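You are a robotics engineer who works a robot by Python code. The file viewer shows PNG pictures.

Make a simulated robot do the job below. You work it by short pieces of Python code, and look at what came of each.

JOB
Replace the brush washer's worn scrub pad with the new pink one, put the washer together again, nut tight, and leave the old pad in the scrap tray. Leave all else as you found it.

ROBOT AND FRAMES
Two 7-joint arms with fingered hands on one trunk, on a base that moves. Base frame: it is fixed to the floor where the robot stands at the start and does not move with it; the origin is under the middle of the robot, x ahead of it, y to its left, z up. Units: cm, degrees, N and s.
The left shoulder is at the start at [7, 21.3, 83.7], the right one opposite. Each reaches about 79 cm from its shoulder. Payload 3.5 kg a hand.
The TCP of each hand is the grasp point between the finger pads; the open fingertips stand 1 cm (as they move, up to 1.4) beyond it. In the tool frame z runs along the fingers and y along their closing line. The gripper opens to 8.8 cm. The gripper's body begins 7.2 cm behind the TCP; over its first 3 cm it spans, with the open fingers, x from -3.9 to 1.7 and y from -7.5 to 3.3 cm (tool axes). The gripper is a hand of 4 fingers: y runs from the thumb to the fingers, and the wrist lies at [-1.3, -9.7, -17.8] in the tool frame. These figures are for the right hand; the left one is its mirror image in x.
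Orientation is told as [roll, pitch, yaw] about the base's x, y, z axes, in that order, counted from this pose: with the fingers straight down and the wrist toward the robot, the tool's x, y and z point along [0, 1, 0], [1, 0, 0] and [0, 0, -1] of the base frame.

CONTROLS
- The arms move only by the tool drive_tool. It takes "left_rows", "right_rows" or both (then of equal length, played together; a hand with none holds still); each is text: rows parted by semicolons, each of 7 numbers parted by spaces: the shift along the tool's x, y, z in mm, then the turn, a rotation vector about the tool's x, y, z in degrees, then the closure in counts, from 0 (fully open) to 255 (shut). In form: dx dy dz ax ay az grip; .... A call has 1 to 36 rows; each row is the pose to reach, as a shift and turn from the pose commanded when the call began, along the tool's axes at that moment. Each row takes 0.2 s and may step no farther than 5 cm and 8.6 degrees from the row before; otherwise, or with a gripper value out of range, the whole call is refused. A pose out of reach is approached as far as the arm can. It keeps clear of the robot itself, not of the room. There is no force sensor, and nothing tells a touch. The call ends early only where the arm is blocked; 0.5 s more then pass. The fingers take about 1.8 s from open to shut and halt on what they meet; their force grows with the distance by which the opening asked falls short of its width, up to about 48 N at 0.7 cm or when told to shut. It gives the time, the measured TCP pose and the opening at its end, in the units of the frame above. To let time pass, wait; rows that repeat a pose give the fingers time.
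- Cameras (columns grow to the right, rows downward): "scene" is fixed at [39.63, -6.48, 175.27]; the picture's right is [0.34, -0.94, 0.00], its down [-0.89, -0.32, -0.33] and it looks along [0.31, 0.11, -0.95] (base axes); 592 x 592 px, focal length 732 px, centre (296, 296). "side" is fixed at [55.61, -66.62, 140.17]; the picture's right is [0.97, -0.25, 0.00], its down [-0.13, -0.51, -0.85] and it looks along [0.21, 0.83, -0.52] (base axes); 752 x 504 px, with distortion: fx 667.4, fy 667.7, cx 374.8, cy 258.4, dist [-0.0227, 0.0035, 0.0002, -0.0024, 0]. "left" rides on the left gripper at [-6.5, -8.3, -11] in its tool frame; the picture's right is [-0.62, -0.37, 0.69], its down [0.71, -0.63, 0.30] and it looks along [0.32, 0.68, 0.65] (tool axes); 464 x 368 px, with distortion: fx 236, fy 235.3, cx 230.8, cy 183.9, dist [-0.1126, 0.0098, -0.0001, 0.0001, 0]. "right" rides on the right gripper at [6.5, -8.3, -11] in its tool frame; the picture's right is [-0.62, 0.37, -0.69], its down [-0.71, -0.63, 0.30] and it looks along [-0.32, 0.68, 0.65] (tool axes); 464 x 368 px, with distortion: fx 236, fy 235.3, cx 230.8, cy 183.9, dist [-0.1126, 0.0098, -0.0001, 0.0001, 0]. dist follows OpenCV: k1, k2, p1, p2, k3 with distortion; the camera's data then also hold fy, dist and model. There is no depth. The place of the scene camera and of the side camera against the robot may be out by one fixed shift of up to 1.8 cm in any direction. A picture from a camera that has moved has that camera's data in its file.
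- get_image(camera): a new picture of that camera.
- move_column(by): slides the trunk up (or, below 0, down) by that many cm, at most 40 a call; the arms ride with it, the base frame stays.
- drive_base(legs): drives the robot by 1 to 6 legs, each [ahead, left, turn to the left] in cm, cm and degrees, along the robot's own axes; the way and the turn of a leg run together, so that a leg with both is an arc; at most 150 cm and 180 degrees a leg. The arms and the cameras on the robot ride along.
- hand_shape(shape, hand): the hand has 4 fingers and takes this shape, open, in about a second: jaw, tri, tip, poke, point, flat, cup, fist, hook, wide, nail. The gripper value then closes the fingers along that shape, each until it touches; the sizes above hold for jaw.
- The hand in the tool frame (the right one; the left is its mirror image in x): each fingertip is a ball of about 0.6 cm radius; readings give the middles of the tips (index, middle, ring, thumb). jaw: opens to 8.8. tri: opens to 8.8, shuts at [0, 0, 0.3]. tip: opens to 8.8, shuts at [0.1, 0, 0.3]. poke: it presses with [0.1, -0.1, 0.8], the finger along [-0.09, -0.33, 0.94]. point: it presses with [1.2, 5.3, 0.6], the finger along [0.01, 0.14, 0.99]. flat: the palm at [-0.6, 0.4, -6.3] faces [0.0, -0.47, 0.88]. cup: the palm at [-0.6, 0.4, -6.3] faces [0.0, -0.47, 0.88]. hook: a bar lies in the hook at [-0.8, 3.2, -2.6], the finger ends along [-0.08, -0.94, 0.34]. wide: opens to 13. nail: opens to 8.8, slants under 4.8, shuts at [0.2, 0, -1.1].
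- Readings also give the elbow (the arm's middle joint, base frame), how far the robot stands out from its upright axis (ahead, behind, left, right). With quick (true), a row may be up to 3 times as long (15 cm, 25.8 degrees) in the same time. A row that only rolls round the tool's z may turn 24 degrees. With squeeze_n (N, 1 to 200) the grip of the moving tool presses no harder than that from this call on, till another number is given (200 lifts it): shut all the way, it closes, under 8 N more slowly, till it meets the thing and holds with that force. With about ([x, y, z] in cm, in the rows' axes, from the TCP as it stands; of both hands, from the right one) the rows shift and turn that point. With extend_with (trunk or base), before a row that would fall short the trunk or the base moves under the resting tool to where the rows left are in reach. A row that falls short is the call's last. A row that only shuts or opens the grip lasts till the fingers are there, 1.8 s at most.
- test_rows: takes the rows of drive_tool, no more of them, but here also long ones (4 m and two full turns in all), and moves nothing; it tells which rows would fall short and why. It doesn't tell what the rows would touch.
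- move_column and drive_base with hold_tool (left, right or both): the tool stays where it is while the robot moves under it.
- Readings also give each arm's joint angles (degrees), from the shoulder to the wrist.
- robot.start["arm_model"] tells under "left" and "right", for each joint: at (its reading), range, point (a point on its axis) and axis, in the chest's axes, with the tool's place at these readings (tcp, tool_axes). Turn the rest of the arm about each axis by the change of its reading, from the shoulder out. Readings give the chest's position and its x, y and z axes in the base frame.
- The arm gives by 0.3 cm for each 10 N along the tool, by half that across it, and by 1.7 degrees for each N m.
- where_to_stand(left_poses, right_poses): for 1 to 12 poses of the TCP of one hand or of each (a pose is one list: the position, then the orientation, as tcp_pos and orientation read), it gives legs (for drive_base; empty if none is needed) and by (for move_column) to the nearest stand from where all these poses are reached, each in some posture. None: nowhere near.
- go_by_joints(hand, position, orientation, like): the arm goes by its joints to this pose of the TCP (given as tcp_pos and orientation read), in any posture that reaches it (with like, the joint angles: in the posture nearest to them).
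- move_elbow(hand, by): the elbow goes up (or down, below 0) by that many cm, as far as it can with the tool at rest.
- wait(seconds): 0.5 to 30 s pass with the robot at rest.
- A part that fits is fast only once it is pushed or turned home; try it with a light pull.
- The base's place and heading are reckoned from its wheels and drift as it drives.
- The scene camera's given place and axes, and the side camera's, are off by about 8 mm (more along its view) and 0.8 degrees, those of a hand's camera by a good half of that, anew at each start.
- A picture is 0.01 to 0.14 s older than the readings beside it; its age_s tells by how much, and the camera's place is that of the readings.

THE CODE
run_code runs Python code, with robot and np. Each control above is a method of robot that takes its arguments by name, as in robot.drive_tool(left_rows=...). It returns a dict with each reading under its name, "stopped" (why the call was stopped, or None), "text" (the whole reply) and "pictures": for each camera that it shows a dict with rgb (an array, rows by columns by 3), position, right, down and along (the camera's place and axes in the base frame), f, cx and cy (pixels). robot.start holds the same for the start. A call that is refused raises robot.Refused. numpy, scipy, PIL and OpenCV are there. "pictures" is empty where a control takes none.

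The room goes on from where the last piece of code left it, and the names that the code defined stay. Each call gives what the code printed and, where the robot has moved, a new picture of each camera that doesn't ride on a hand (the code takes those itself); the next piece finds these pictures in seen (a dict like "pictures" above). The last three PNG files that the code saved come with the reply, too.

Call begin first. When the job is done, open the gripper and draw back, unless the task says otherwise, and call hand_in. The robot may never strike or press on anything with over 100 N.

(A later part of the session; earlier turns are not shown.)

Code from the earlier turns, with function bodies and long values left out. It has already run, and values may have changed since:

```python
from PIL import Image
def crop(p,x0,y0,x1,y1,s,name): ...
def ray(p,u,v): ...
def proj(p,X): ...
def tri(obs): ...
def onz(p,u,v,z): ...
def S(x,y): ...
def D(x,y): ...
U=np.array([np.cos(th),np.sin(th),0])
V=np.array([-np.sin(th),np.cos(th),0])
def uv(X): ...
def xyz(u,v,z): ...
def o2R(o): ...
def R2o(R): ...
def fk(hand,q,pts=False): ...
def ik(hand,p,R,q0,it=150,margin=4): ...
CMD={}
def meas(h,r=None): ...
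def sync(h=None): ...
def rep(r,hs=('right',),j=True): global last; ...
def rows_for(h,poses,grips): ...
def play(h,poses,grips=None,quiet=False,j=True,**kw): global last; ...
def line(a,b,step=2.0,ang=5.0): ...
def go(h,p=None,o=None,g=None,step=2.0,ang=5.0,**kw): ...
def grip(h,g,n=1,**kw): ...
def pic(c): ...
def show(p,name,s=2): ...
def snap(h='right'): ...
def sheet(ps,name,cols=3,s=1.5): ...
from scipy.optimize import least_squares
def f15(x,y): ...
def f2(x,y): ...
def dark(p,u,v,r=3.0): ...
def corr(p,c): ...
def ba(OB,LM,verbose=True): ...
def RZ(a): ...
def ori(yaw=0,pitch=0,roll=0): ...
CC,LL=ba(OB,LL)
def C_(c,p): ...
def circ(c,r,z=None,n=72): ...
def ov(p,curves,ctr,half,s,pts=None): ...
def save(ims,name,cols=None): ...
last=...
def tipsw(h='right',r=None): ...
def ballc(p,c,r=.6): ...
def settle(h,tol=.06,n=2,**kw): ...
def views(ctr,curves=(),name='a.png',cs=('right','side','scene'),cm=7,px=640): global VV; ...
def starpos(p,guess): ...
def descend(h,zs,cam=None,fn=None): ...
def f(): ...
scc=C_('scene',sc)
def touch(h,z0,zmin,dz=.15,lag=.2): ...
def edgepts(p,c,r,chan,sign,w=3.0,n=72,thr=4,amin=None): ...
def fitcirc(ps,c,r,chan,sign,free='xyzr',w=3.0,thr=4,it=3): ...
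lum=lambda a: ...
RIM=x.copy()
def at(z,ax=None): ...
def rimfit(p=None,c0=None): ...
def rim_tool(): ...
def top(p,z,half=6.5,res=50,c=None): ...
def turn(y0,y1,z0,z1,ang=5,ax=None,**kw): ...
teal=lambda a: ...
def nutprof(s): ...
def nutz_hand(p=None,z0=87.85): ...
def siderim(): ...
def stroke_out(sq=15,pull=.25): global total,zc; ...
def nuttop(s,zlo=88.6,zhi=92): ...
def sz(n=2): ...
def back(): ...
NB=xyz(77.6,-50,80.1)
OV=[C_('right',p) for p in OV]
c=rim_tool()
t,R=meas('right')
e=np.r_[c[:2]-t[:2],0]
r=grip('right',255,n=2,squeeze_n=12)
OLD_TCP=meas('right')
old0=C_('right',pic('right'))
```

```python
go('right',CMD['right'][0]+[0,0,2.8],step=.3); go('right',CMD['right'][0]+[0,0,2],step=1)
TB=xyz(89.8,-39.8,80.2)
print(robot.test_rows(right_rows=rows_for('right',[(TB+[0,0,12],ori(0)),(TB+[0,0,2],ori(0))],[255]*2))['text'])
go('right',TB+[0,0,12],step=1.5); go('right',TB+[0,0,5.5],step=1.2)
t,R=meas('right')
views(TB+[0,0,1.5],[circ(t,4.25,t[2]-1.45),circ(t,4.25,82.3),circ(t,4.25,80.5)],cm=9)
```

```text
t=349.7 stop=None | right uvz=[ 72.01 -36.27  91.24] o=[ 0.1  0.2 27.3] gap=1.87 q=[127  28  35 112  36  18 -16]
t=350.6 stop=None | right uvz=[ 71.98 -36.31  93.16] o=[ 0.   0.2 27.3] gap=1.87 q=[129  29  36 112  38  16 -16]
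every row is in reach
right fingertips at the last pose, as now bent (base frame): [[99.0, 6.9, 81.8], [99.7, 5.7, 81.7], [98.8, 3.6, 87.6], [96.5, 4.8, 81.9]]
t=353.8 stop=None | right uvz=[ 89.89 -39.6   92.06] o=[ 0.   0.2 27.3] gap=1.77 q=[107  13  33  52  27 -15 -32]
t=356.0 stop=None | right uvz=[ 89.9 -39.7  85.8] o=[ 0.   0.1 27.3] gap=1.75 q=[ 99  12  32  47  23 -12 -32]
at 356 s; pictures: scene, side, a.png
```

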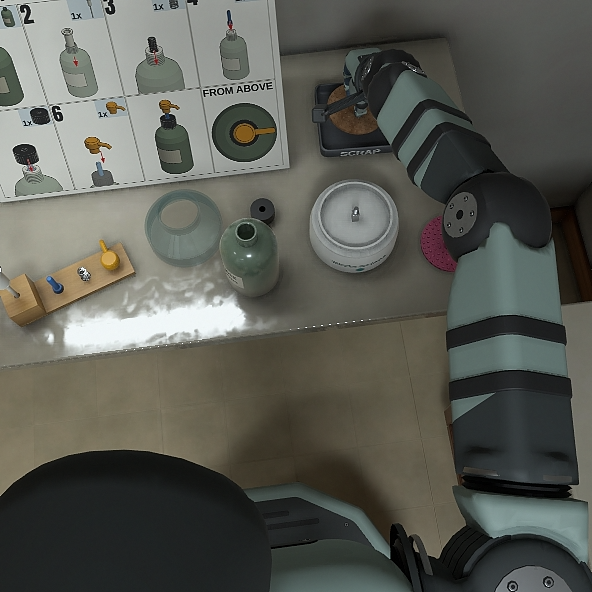

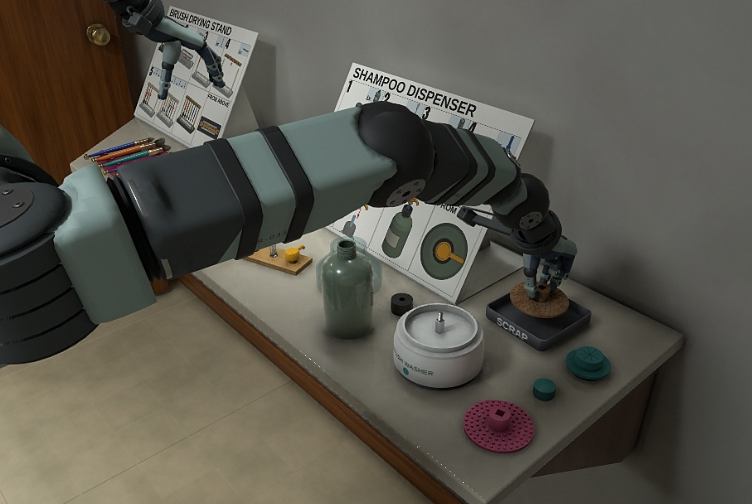

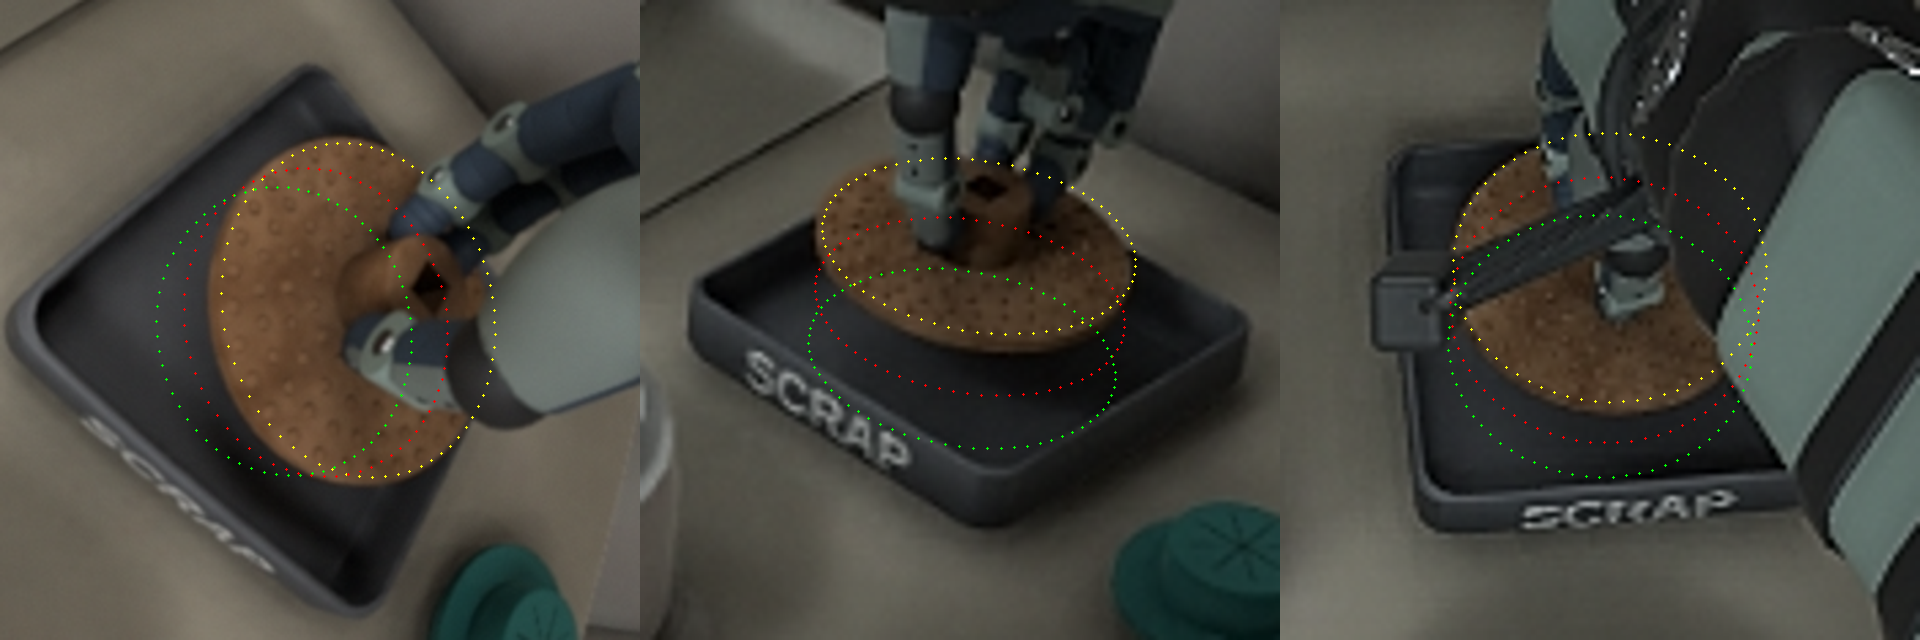

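```python
old1=VV['right']; old1['tcp']=meas('right')
save([np.array(Image.fromarray(p['rgb'][130:320,120:310]).resize((760,760),Image.BICUBIC)) for p in (old0,old1)],'b.png')
zc_=touch('right',83.0,81.9,dz=.15,lag=.25); print(zc_)
views(TB+[0,0,1.5],cm=9)
```

```text
start off -0.04
cmd 82.85 [ 89.85 -39.6   82.89] [0.0, 0.2, 27.3] 1.75 lag 0.08
cmd 82.70 [ 89.96 -39.66  82.64] [0.0, 0.2, 27.3] 1.75 lag -0.02
cmd 82.55 [ 90.   -39.58  82.53] [0.0, 0.2, 27.3] 1.75 lag 0.02
cmd 82.40 [ 89.89 -39.55  82.41] [0.0, 0.1, 27.3] 1.75 lag 0.05
cmd 82.25 [ 89.89 -39.56  82.37] [0.0, -0.2, 27.4] 1.77 lag 0.16
cmd 82.10 [ 89.93 -39.63  82.42] [0.0, -0.2, 27.4] 1.77 lag 0.36
82.46000000000001
at 361 s; pictures: scene, side, b.png, a.png
```

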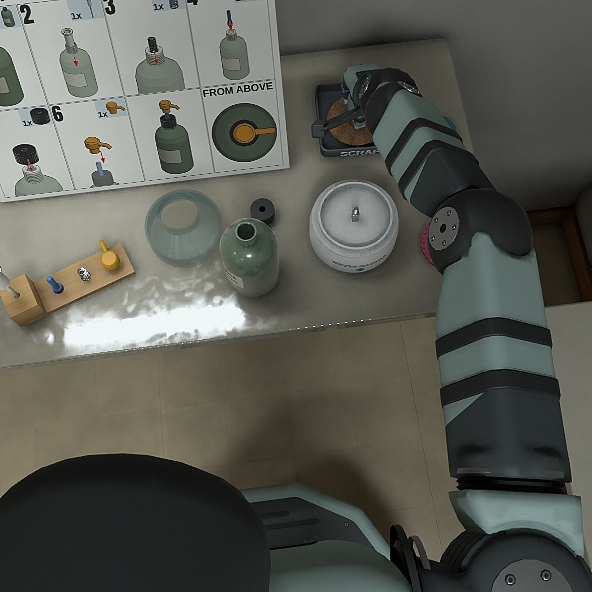

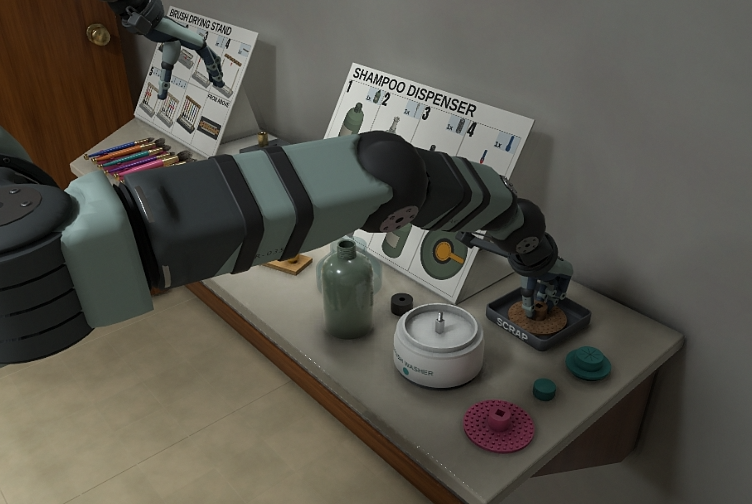

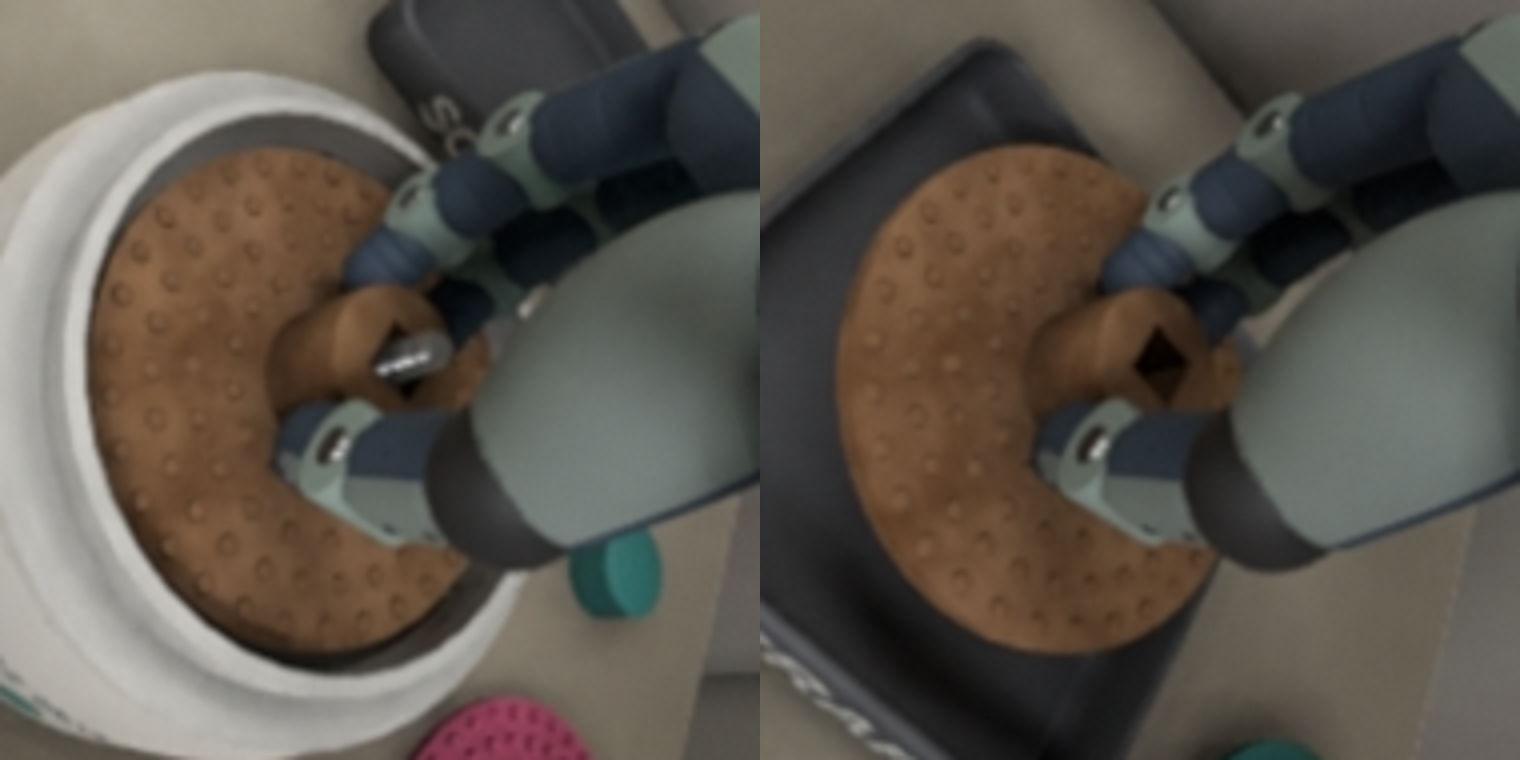

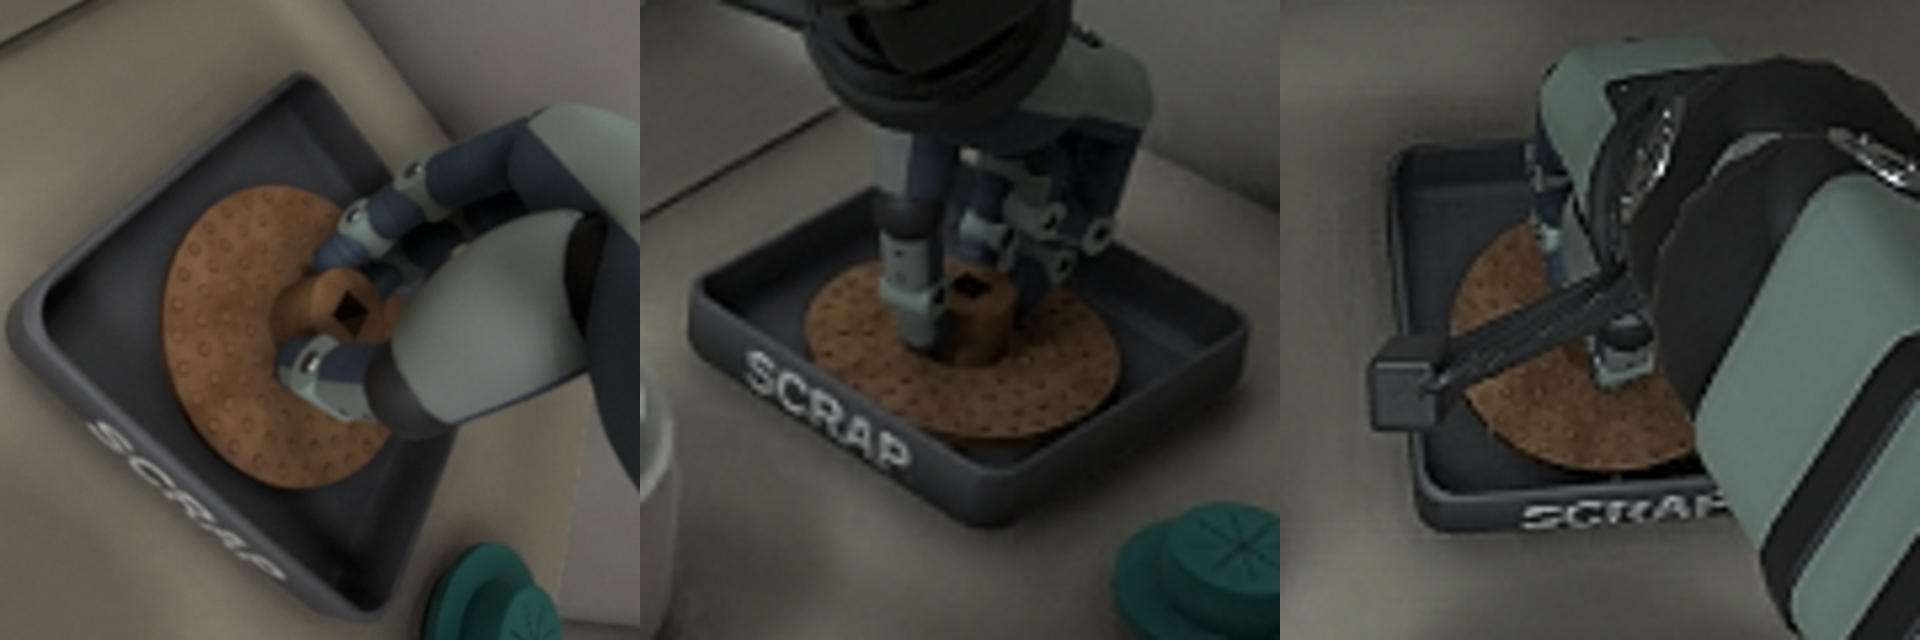

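```python
descend('right',[82.4]); grip('right',135,n=2)
go('right',CMD['right'][0]+[0,0,3],step=1); go('right',TB+[0,0,13],step=2,g=100)
SV=[]
go('right',at(91.5),ori(0)); SV.append(snap())
for y in (45,90): go('right',at(91.5),ori(y),ang=8); SV.append(snap())
go('right',at(91.5),ori(0),ang=8,quiet=True)
go('right',at(92)+xyz(-1,-3,0),ori(0,25,-20),ang=6); SV.append(snap())
SV=[C_('right',p) for p in SV]
PK=LL['pad'].copy(); PV=[]
go('right',at(92,PK),ori(0))
for y in (0,40): go('right',at(86,PK),ori(y),ang=7); PV.append(snap())
PV=[C_('right',p) for p in PV]
save([top(p,87.6,half=1.6,res=150) for p in SV]+[top(p,82.63,half=1.6,res=150,c=PK) for p in PV]+[top(scc,82.63,half=1.6,res=150,c=PK),top(C_('scene',pic('scene')),87.6,half=1.6,res=150)],'a.png',cols=4)
save([ov(p,[],at(86.5),50,4.8) for p in SV],'b.png')
```

```text
cmd 82.40 [ 89.94 -39.62  82.47] [-0.1, 0.1, 27.3] 1.78 [ 0.69  1.37  0.35 -0.67  1.36  0.42 -0.04 -1.84  0.18] 
t=363.2 stop=None | right uvz=[ 89.94 -39.64  82.46] o=[-0.1  0.1 27.3] gap=4.16 q=[ 93  10  31  42  20 -12 -31]
t=364.3 stop=None | right uvz=[ 89.81 -39.59  85.43] o=[-0.1  0.1 27.3] gap=4.18 q=[ 98  12  31  47  22 -12 -31]
t=366.1 stop=None | right uvz=[ 89.93 -39.64  93.16] o=[-0.1  0.1 27.3] gap=5.18 q=[108  14  35  52  29 -15 -34]
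t=368.7 stop=None | right uvz=[ 71.97 -36.33  91.47] o=[-0.1  0.  27.3] gap=5.18 q=[126  29  36 112  37  18 -17]
t=370.2 stop=None | right uvz=[ 71.93 -36.32  91.46] o=[ 0.2 -0.2 72.4] gap=5.18 q=[126  38  29 103  12  -9 -70]
t=371.7 stop=None | right uvz=[ 71.92 -36.42  91.38] o=[  0.3   0.  117.5] gap=5.18 q=[ 119   30   25   81    0  -49 -101]
t=375.9 stop=None | right uvz=[ 70.9  -39.27  92.02] o=[-20.   25.1  27.2] gap=5.19 q=[124  11  33  90  53 -16 -30]
t=377.8 stop=None | right uvz=[ 68.69 -49.89  91.91] o=[ 0.   0.2 27.2] gap=5.19 q=[139  54  21 115  32  14 -42]
t=379.3 stop=None | right uvz=[ 68.64 -49.96  85.97] o=[ 0.   0.3 27.2] gap=5.19 q=[127  53  21 112  23  20 -45]
t=381.0 stop=None | right uvz=[ 68.63 -49.9   85.99] o=[ 0.   0.  67.5] gap=5.19 q=[127  55  16 100   8 -13 -85]
at 381 s; pictures: scene, side, a.png, b.png
```

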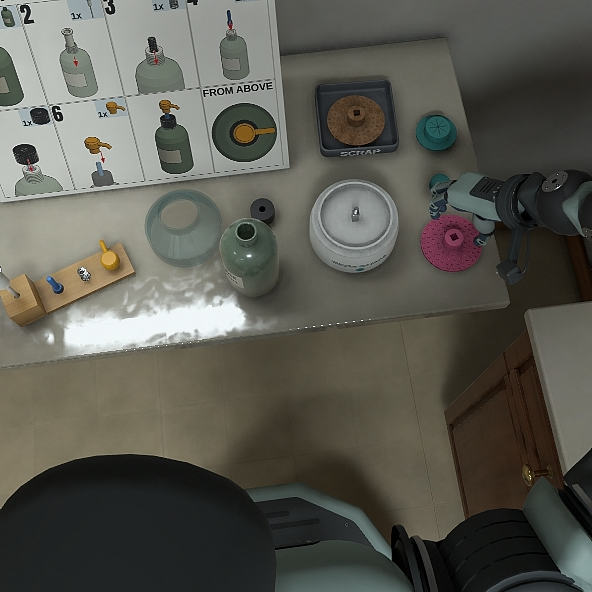

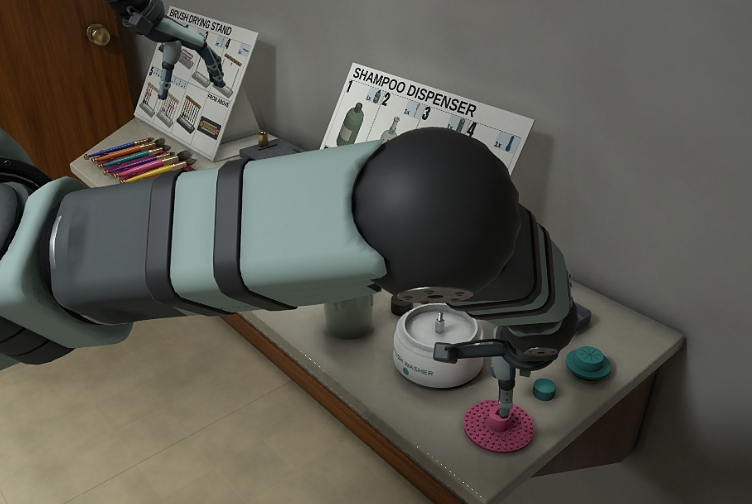

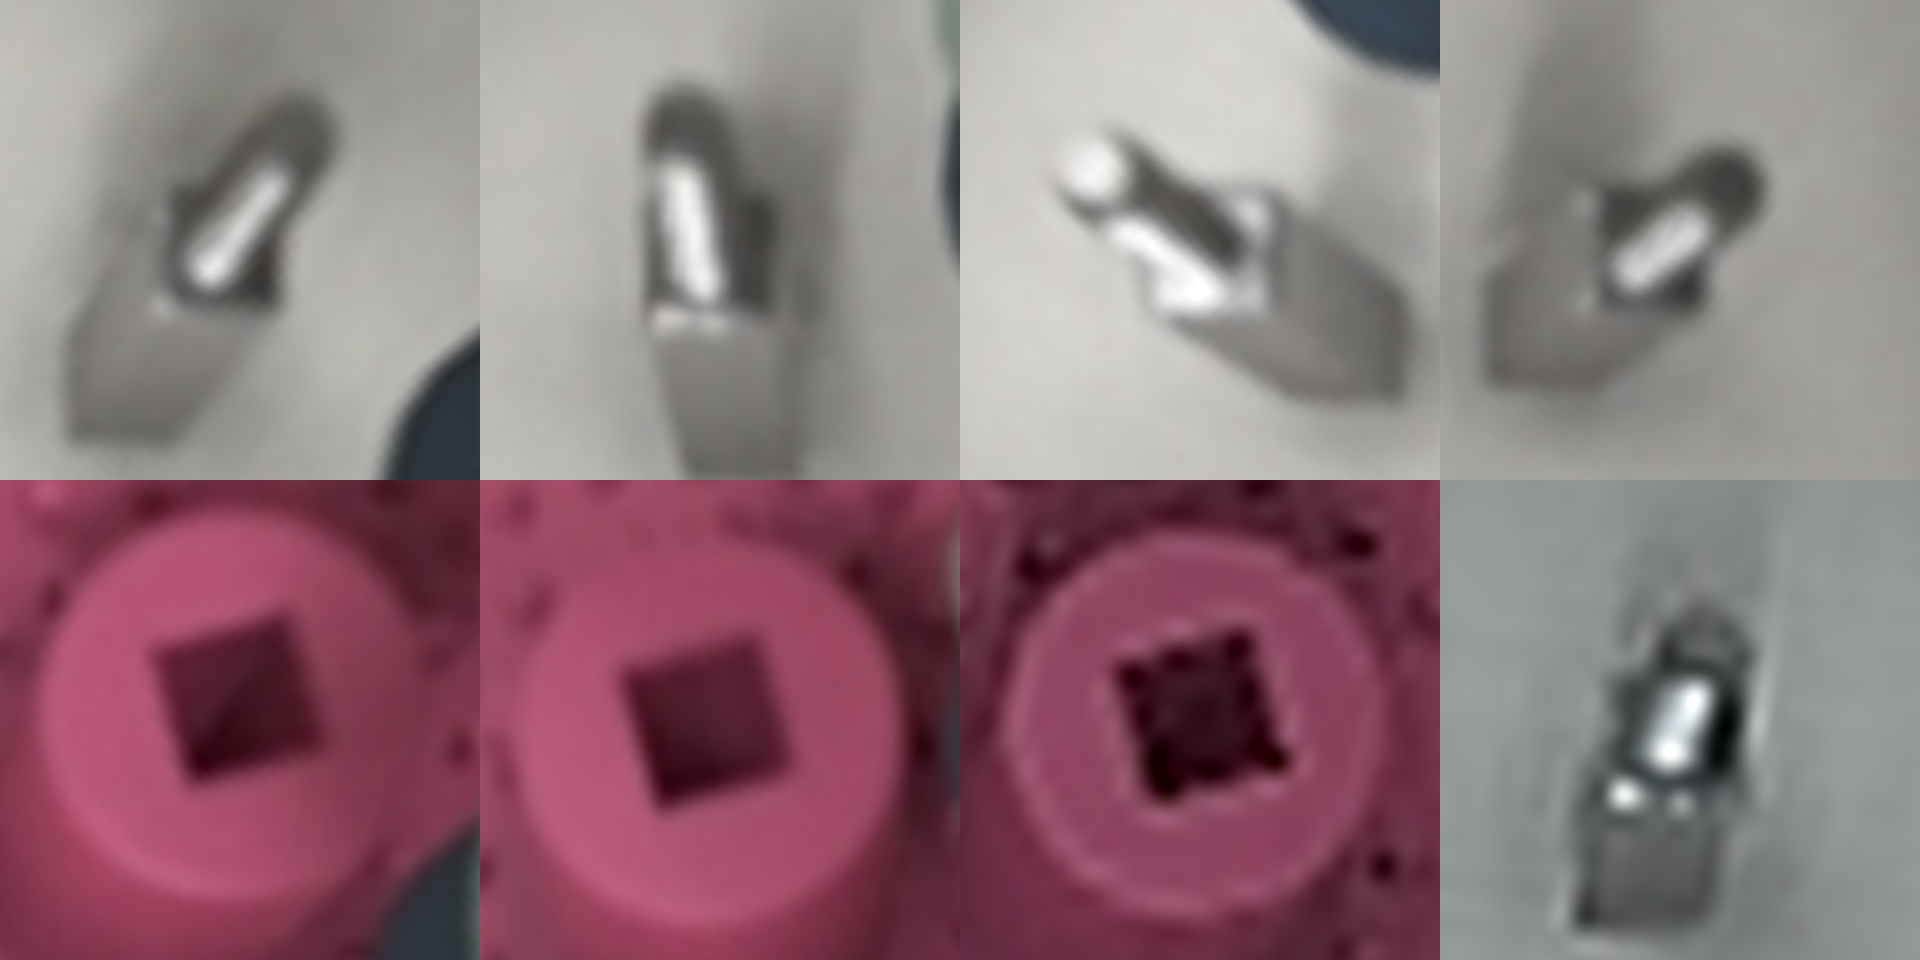

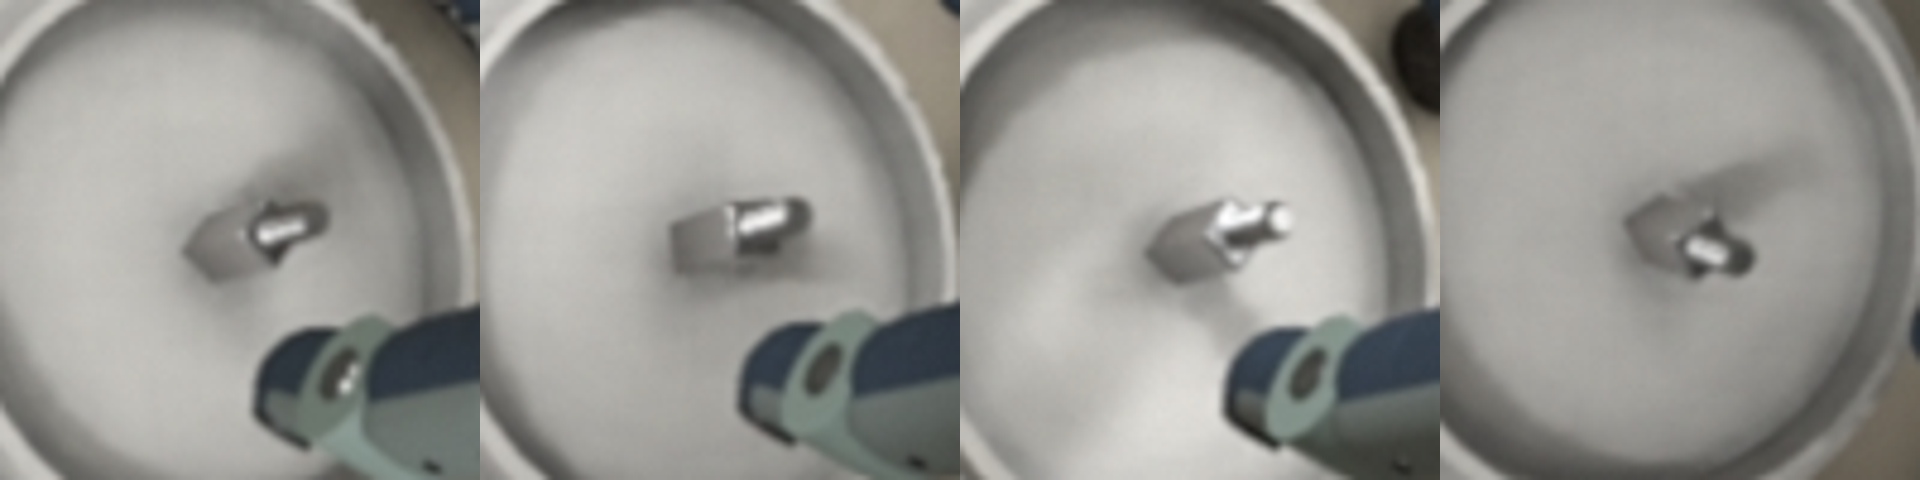

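```python
from scipy.special import erf
def sqfit(p,c,z,a0,half=.85,w0=.93):
    res=60; im=top(p,z,half=half,res=res,c=c).astype(float)[...,0]; g=(np.arange(im.shape[0])+.5)/res-half
    uu,vv=np.meshgrid(-g,-g,indexing='ij'); m=uu**2+vv**2<half**2
    def f(x):
        a=np.radians(x[2]); s=(uu-x[0])*np.cos(a)+(vv-x[1])*np.sin(a); t=-(uu-x[0])*np.sin(a)+(vv-x[1])*np.cos(a)
        b=lambda q:.5*(erf((q+x[3]/2)/x[4])-erf((q-x[3]/2)/x[4])); k=b(s)*b(t)
        return ((x[5]+x[7]*uu+x[8]*vv)*(1-k)+(x[6]+x[9]*uu+x[10]*vv)*k-im)[m]
    s=least_squares(f,[0,0,a0,w0,.08,im[m].max()*.9,im[m].min(),0,0,0,0]); x=s.x
    return np.r_[c[:2],z]+x[0]*U+x[1]*V,x[2],x[3]
for p in PV+[scc]:
    c,a,w=sqfit(p,PK,82.63,18); print(uv(c),'%.1f %.3f'%(a,w))
t,R=old1['tcp']; c,a,w=sqfit(old1,t,t[2]+.55,0); print('old in hand',R.T@(c-t),a,w,R2o(R))
go('right',at(84.5,PK),ori(18.3),g=135,ang=6); sync('right'); go('right',at(82.15,PK),ori(18.3),step=.6)
def hole_tool(z=None,a0=18,dz=.55):
    p=snap(); t,R=p['tcp']; p=C_('right',p); c,a,w=sqfit(p,t,t[2]+dz if z is None else z,a0); print('hole',uv(c),'in tool',R.T@(c-t),'ang %.1f rel %.1f w %.3f'%(a,a-(R2o(R)[2]-27.1),w)); return c,a
c,a=hole_tool(82.63)
views(at(82,PK),cm=6,cs=('right','side'))
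```

```text
[ 68.61 -49.93  82.63] 15.4 0.944
[ 68.47 -49.86  82.63] 16.3 0.971
[ 68.5  -49.94  82.63] 15.5 0.956
old in hand [-0.12 -0.17 -0.55] -4.186929448851238 1.0581718346332354 [-0.   0.1 27.3]
t=382.2 stop=None | right uvz=[ 68.64 -50.01  84.45] o=[ 0.1  0.1 45.9] gap=4.07 q=[125  56  18 106  11   7 -67]
t=383.5 stop=None | right uvz=[ 68.61 -49.87  82.13] o=[ 0.2  0.2 44.8] gap=4.09 q=[120  55  19 105   8   9 -67]
hole [ 68.42 -49.92  82.63] in tool [ 0.01 -0.19 -0.5 ] ang 15.7 rel -2.0 w 0.958
at 383 s; pictures: scene, side, a.png
```

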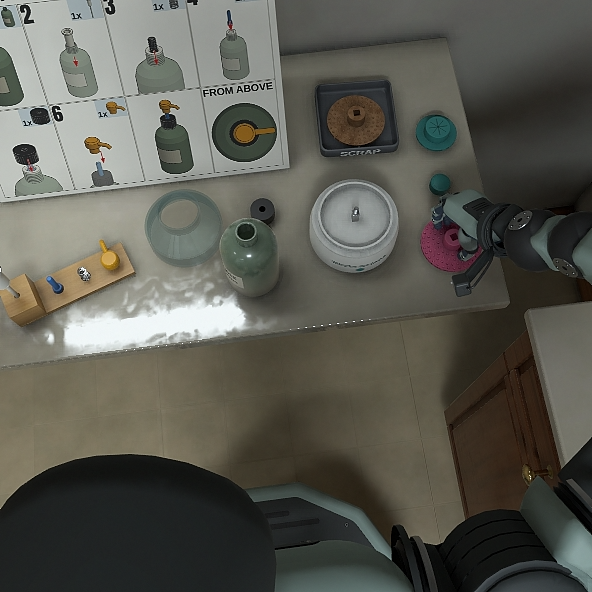

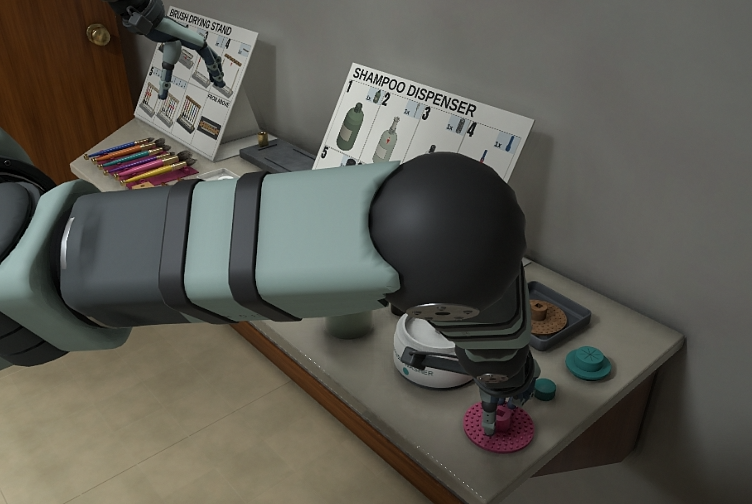

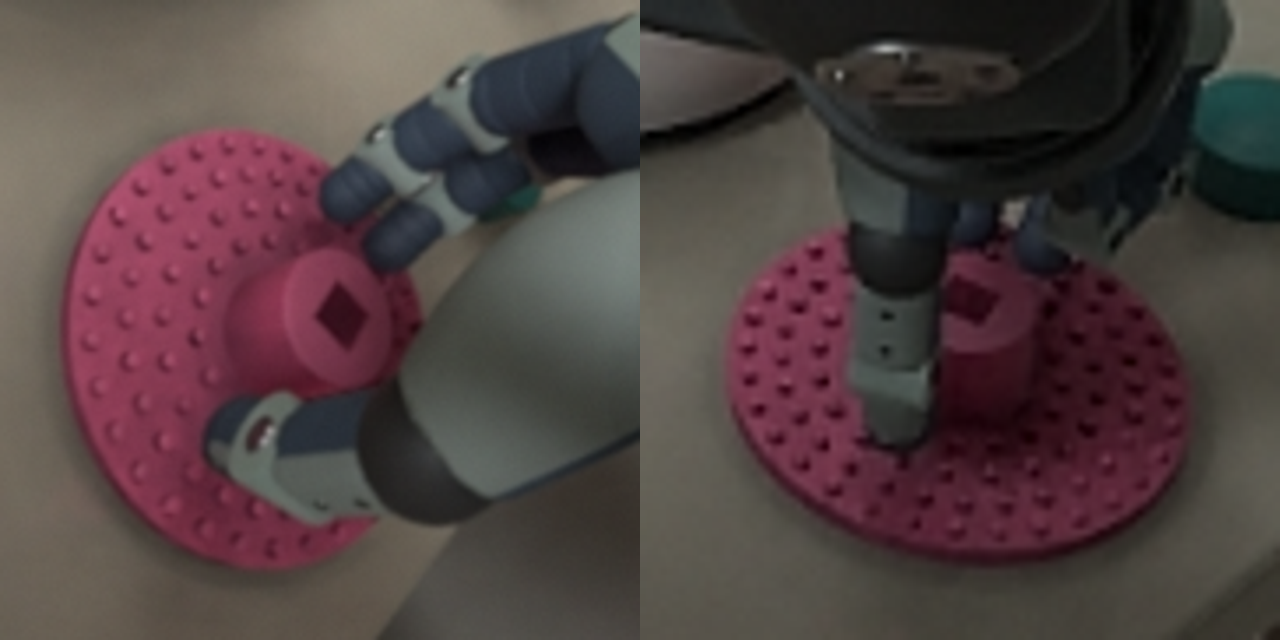

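```python
r=grip('right',255,n=2,squeeze_n=14); print(r['right_fingertips']); hole_tool(82.63); pk0=C_('right',snap())
go('right',CMD['right'][0]+[0,0,1.5],step=.5); hole_tool(dz=.5)
go('right',at(93.5,PK),step=1.5); go('right',at(93.5),ori(1.5),step=1.5,ang=3); hole_tool(dz=.5,a0=0); pk1=C_('right',snap())
save([np.array(Image.fromarray(p['rgb'][130:320,120:310]).resize((640,640),Image.BICUBIC)) for p in (pk0,pk1,old0)],'b.png')
views(at(90),cm=7,cs=('right','side'),px=800)
```

```text
t=385.6 stop=None | right uvz=[ 68.59 -49.89  82.13] o=[ 0.2  0.2 44.8] gap=1.81 q=[120  55  19 105   8   9 -67]
[[0.86, 1.34, 0.25], [-0.72, 1.63, 0.22], [-2.13, -0.56, -5.05], [0.0, -1.74, 0.23]]
hole [ 68.4  -49.98  82.63] in tool [-0.02 -0.21 -0.5 ] ang 15.9 rel -1.8 w 0.983
t=386.7 stop=None | right uvz=[ 68.59 -49.74  83.63] o=[ 0.2  0.2 44.8] gap=1.81 q=[123  56  20 106  11   8 -67]
hole [ 68.62 -50.06  84.13] in tool [-0.31 -0.08 -0.5 ] ang 13.3 rel -4.4 w 0.957
t=388.5 stop=None | right uvz=[ 68.38 -49.94  93.5 ] o=[ 0.2  0.1 44.8] gap=1.81 q=[144  57  17 112  25   1 -62]
t=391.5 stop=None | right uvz=[ 72.   -36.41  93.69] o=[ 0.   0.2 28.2] gap=1.78 q=[130  30  36 112  38  15 -17]
hole [ 71.85 -36.62  94.19] in tool [-0.21 -0.16 -0.5 ] ang -2.4 rel -3.5 w 0.926
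at 392 s; pictures: scene, side, b.png, a.png
```

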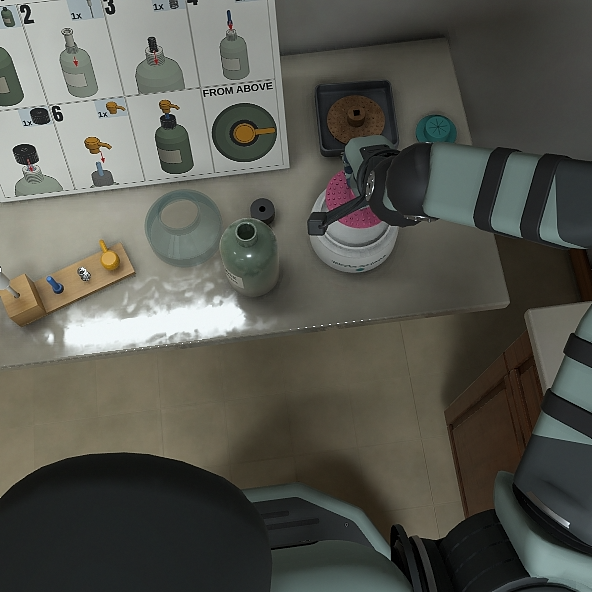

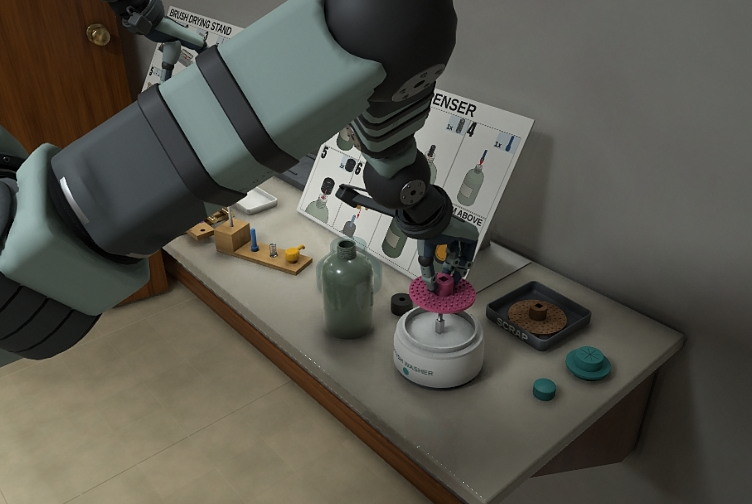

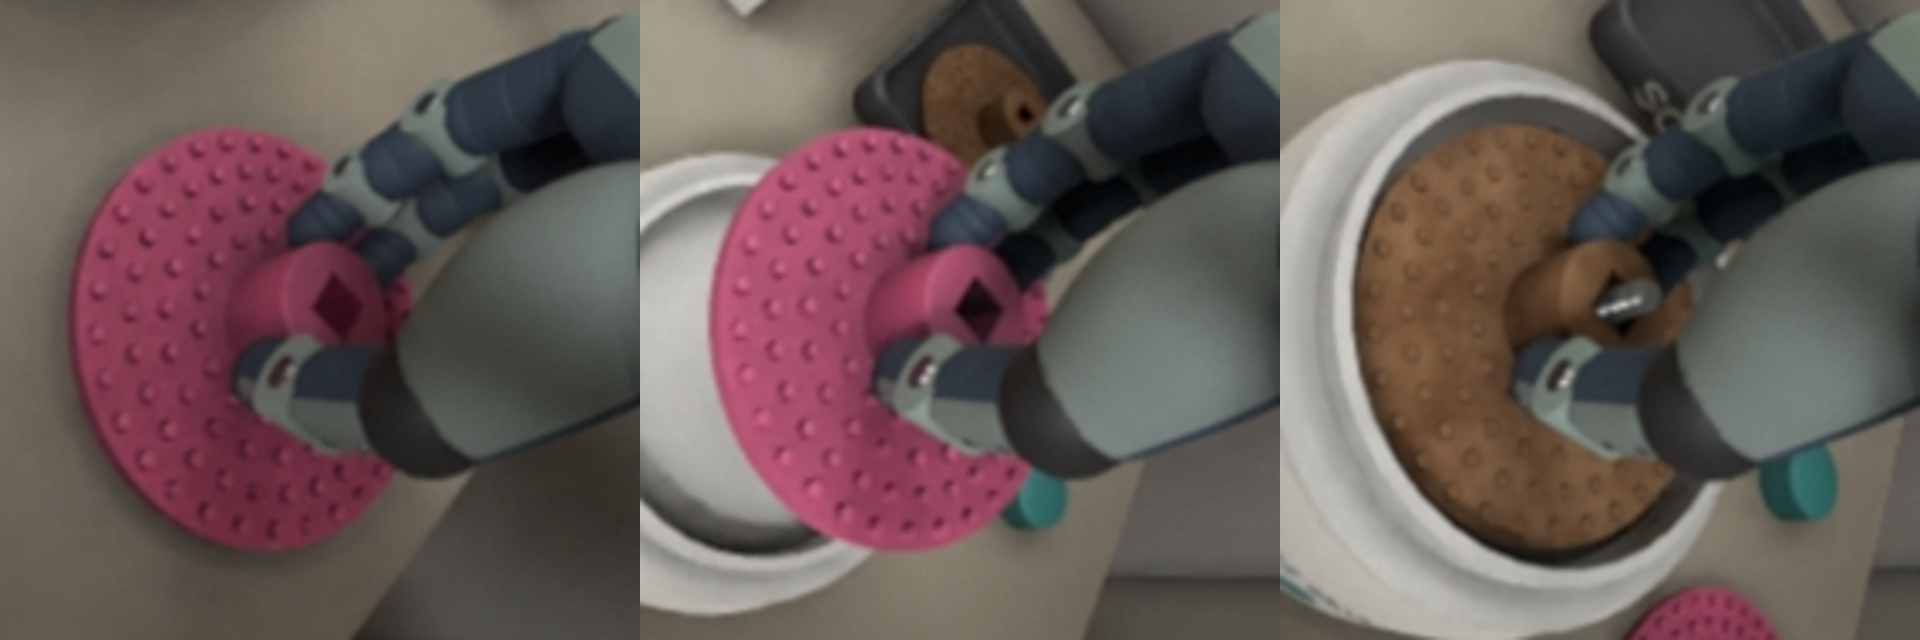

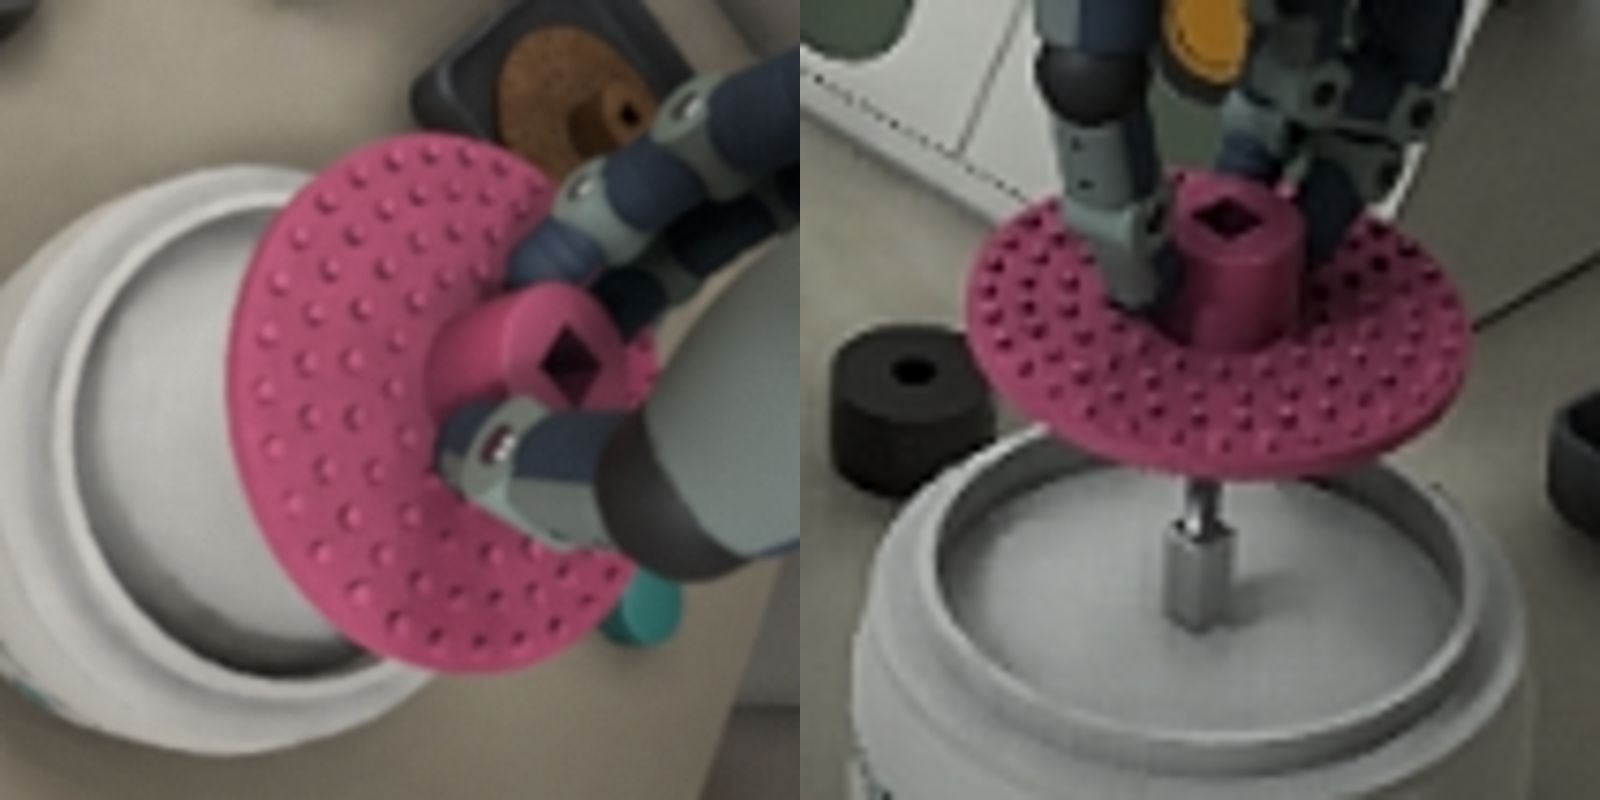

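```python
r=robot.get_image(camera='right'); print(list(r.keys()))
def pic(c):
    global last
    r=robot.get_image(camera=c)
    if 'right_tcp_pos' in r: last=r
    return r['pictures'][c]
def snap(h='right'):
    p=pic(h); p['tcp']=meas(h); return p
pinkc=lambda a:a[...,0]-a[...,1]
def padstate(verbose=True):
    p=C_('right',snap()); t,R=p['tcp']; s=C_('side',pic('side'))
    h,a,w=sqfit(p,t,t[2]+.5,0)
    d,n,e=fitcirc([p],np.r_[h[:2],t[2]-1.7],4.35,pinkc,-1,'xyr',w=4,thr=6)
    d2,n,e=fitcirc([p],d[:3],d[3],pinkc,-1,'xyzr',w=3,thr=6)
    c,n2,e2=rimfit(p)
    ds,n3,e3=fitcirc([s],d[:3],4.35,pinkc,-1,'xyr',w=3,thr=6)
    print('tcp',uv(t),R2o(R),'hole',uv(h)[:2],'ang %.1f'%a,'disc',uv(d[:3])[:2],'r %.2f'%d[3],'rim',uv(c)[:2],n2,'%.3f'%e2,'| side disc-rim',uv(ds[:3])[:2]-np.array([71.76,-36.445]),'r %.2f'%ds[3])
    return h,a,d,c,p,s
go('right',at(91.2),ori(3),step=.8)
h,a,d,c,p,s=padstate()
cv=[circ(d[:3],d[3]),circ(c,RIM[3]),circ(h,.1)]
save([ov(p,cv,at(88),100,4),ov(s,cv,at(88),50,8)],'a.png')
```

```text
['stopped', 'text', 'taken', 'pictures']
t=392.5 stop=None | right uvz=[ 71.85 -36.4   91.25] o=[-0.2 -0.2 29.7] gap=1.78 q=[126  30  34 112  34  18 -20]
tcp [ 71.85 -36.4   91.25] [-0.2 -0.2 29.7] hole [ 71.84 -36.36] ang -18.2 disc [ 71.89 -36.72] r 4.43 rim [ 71.8  -36.49] 50 0.009 | side disc-rim [-0.06 -0.06] r 4.47
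at 393 s; pictures: scene, side, a.png
```

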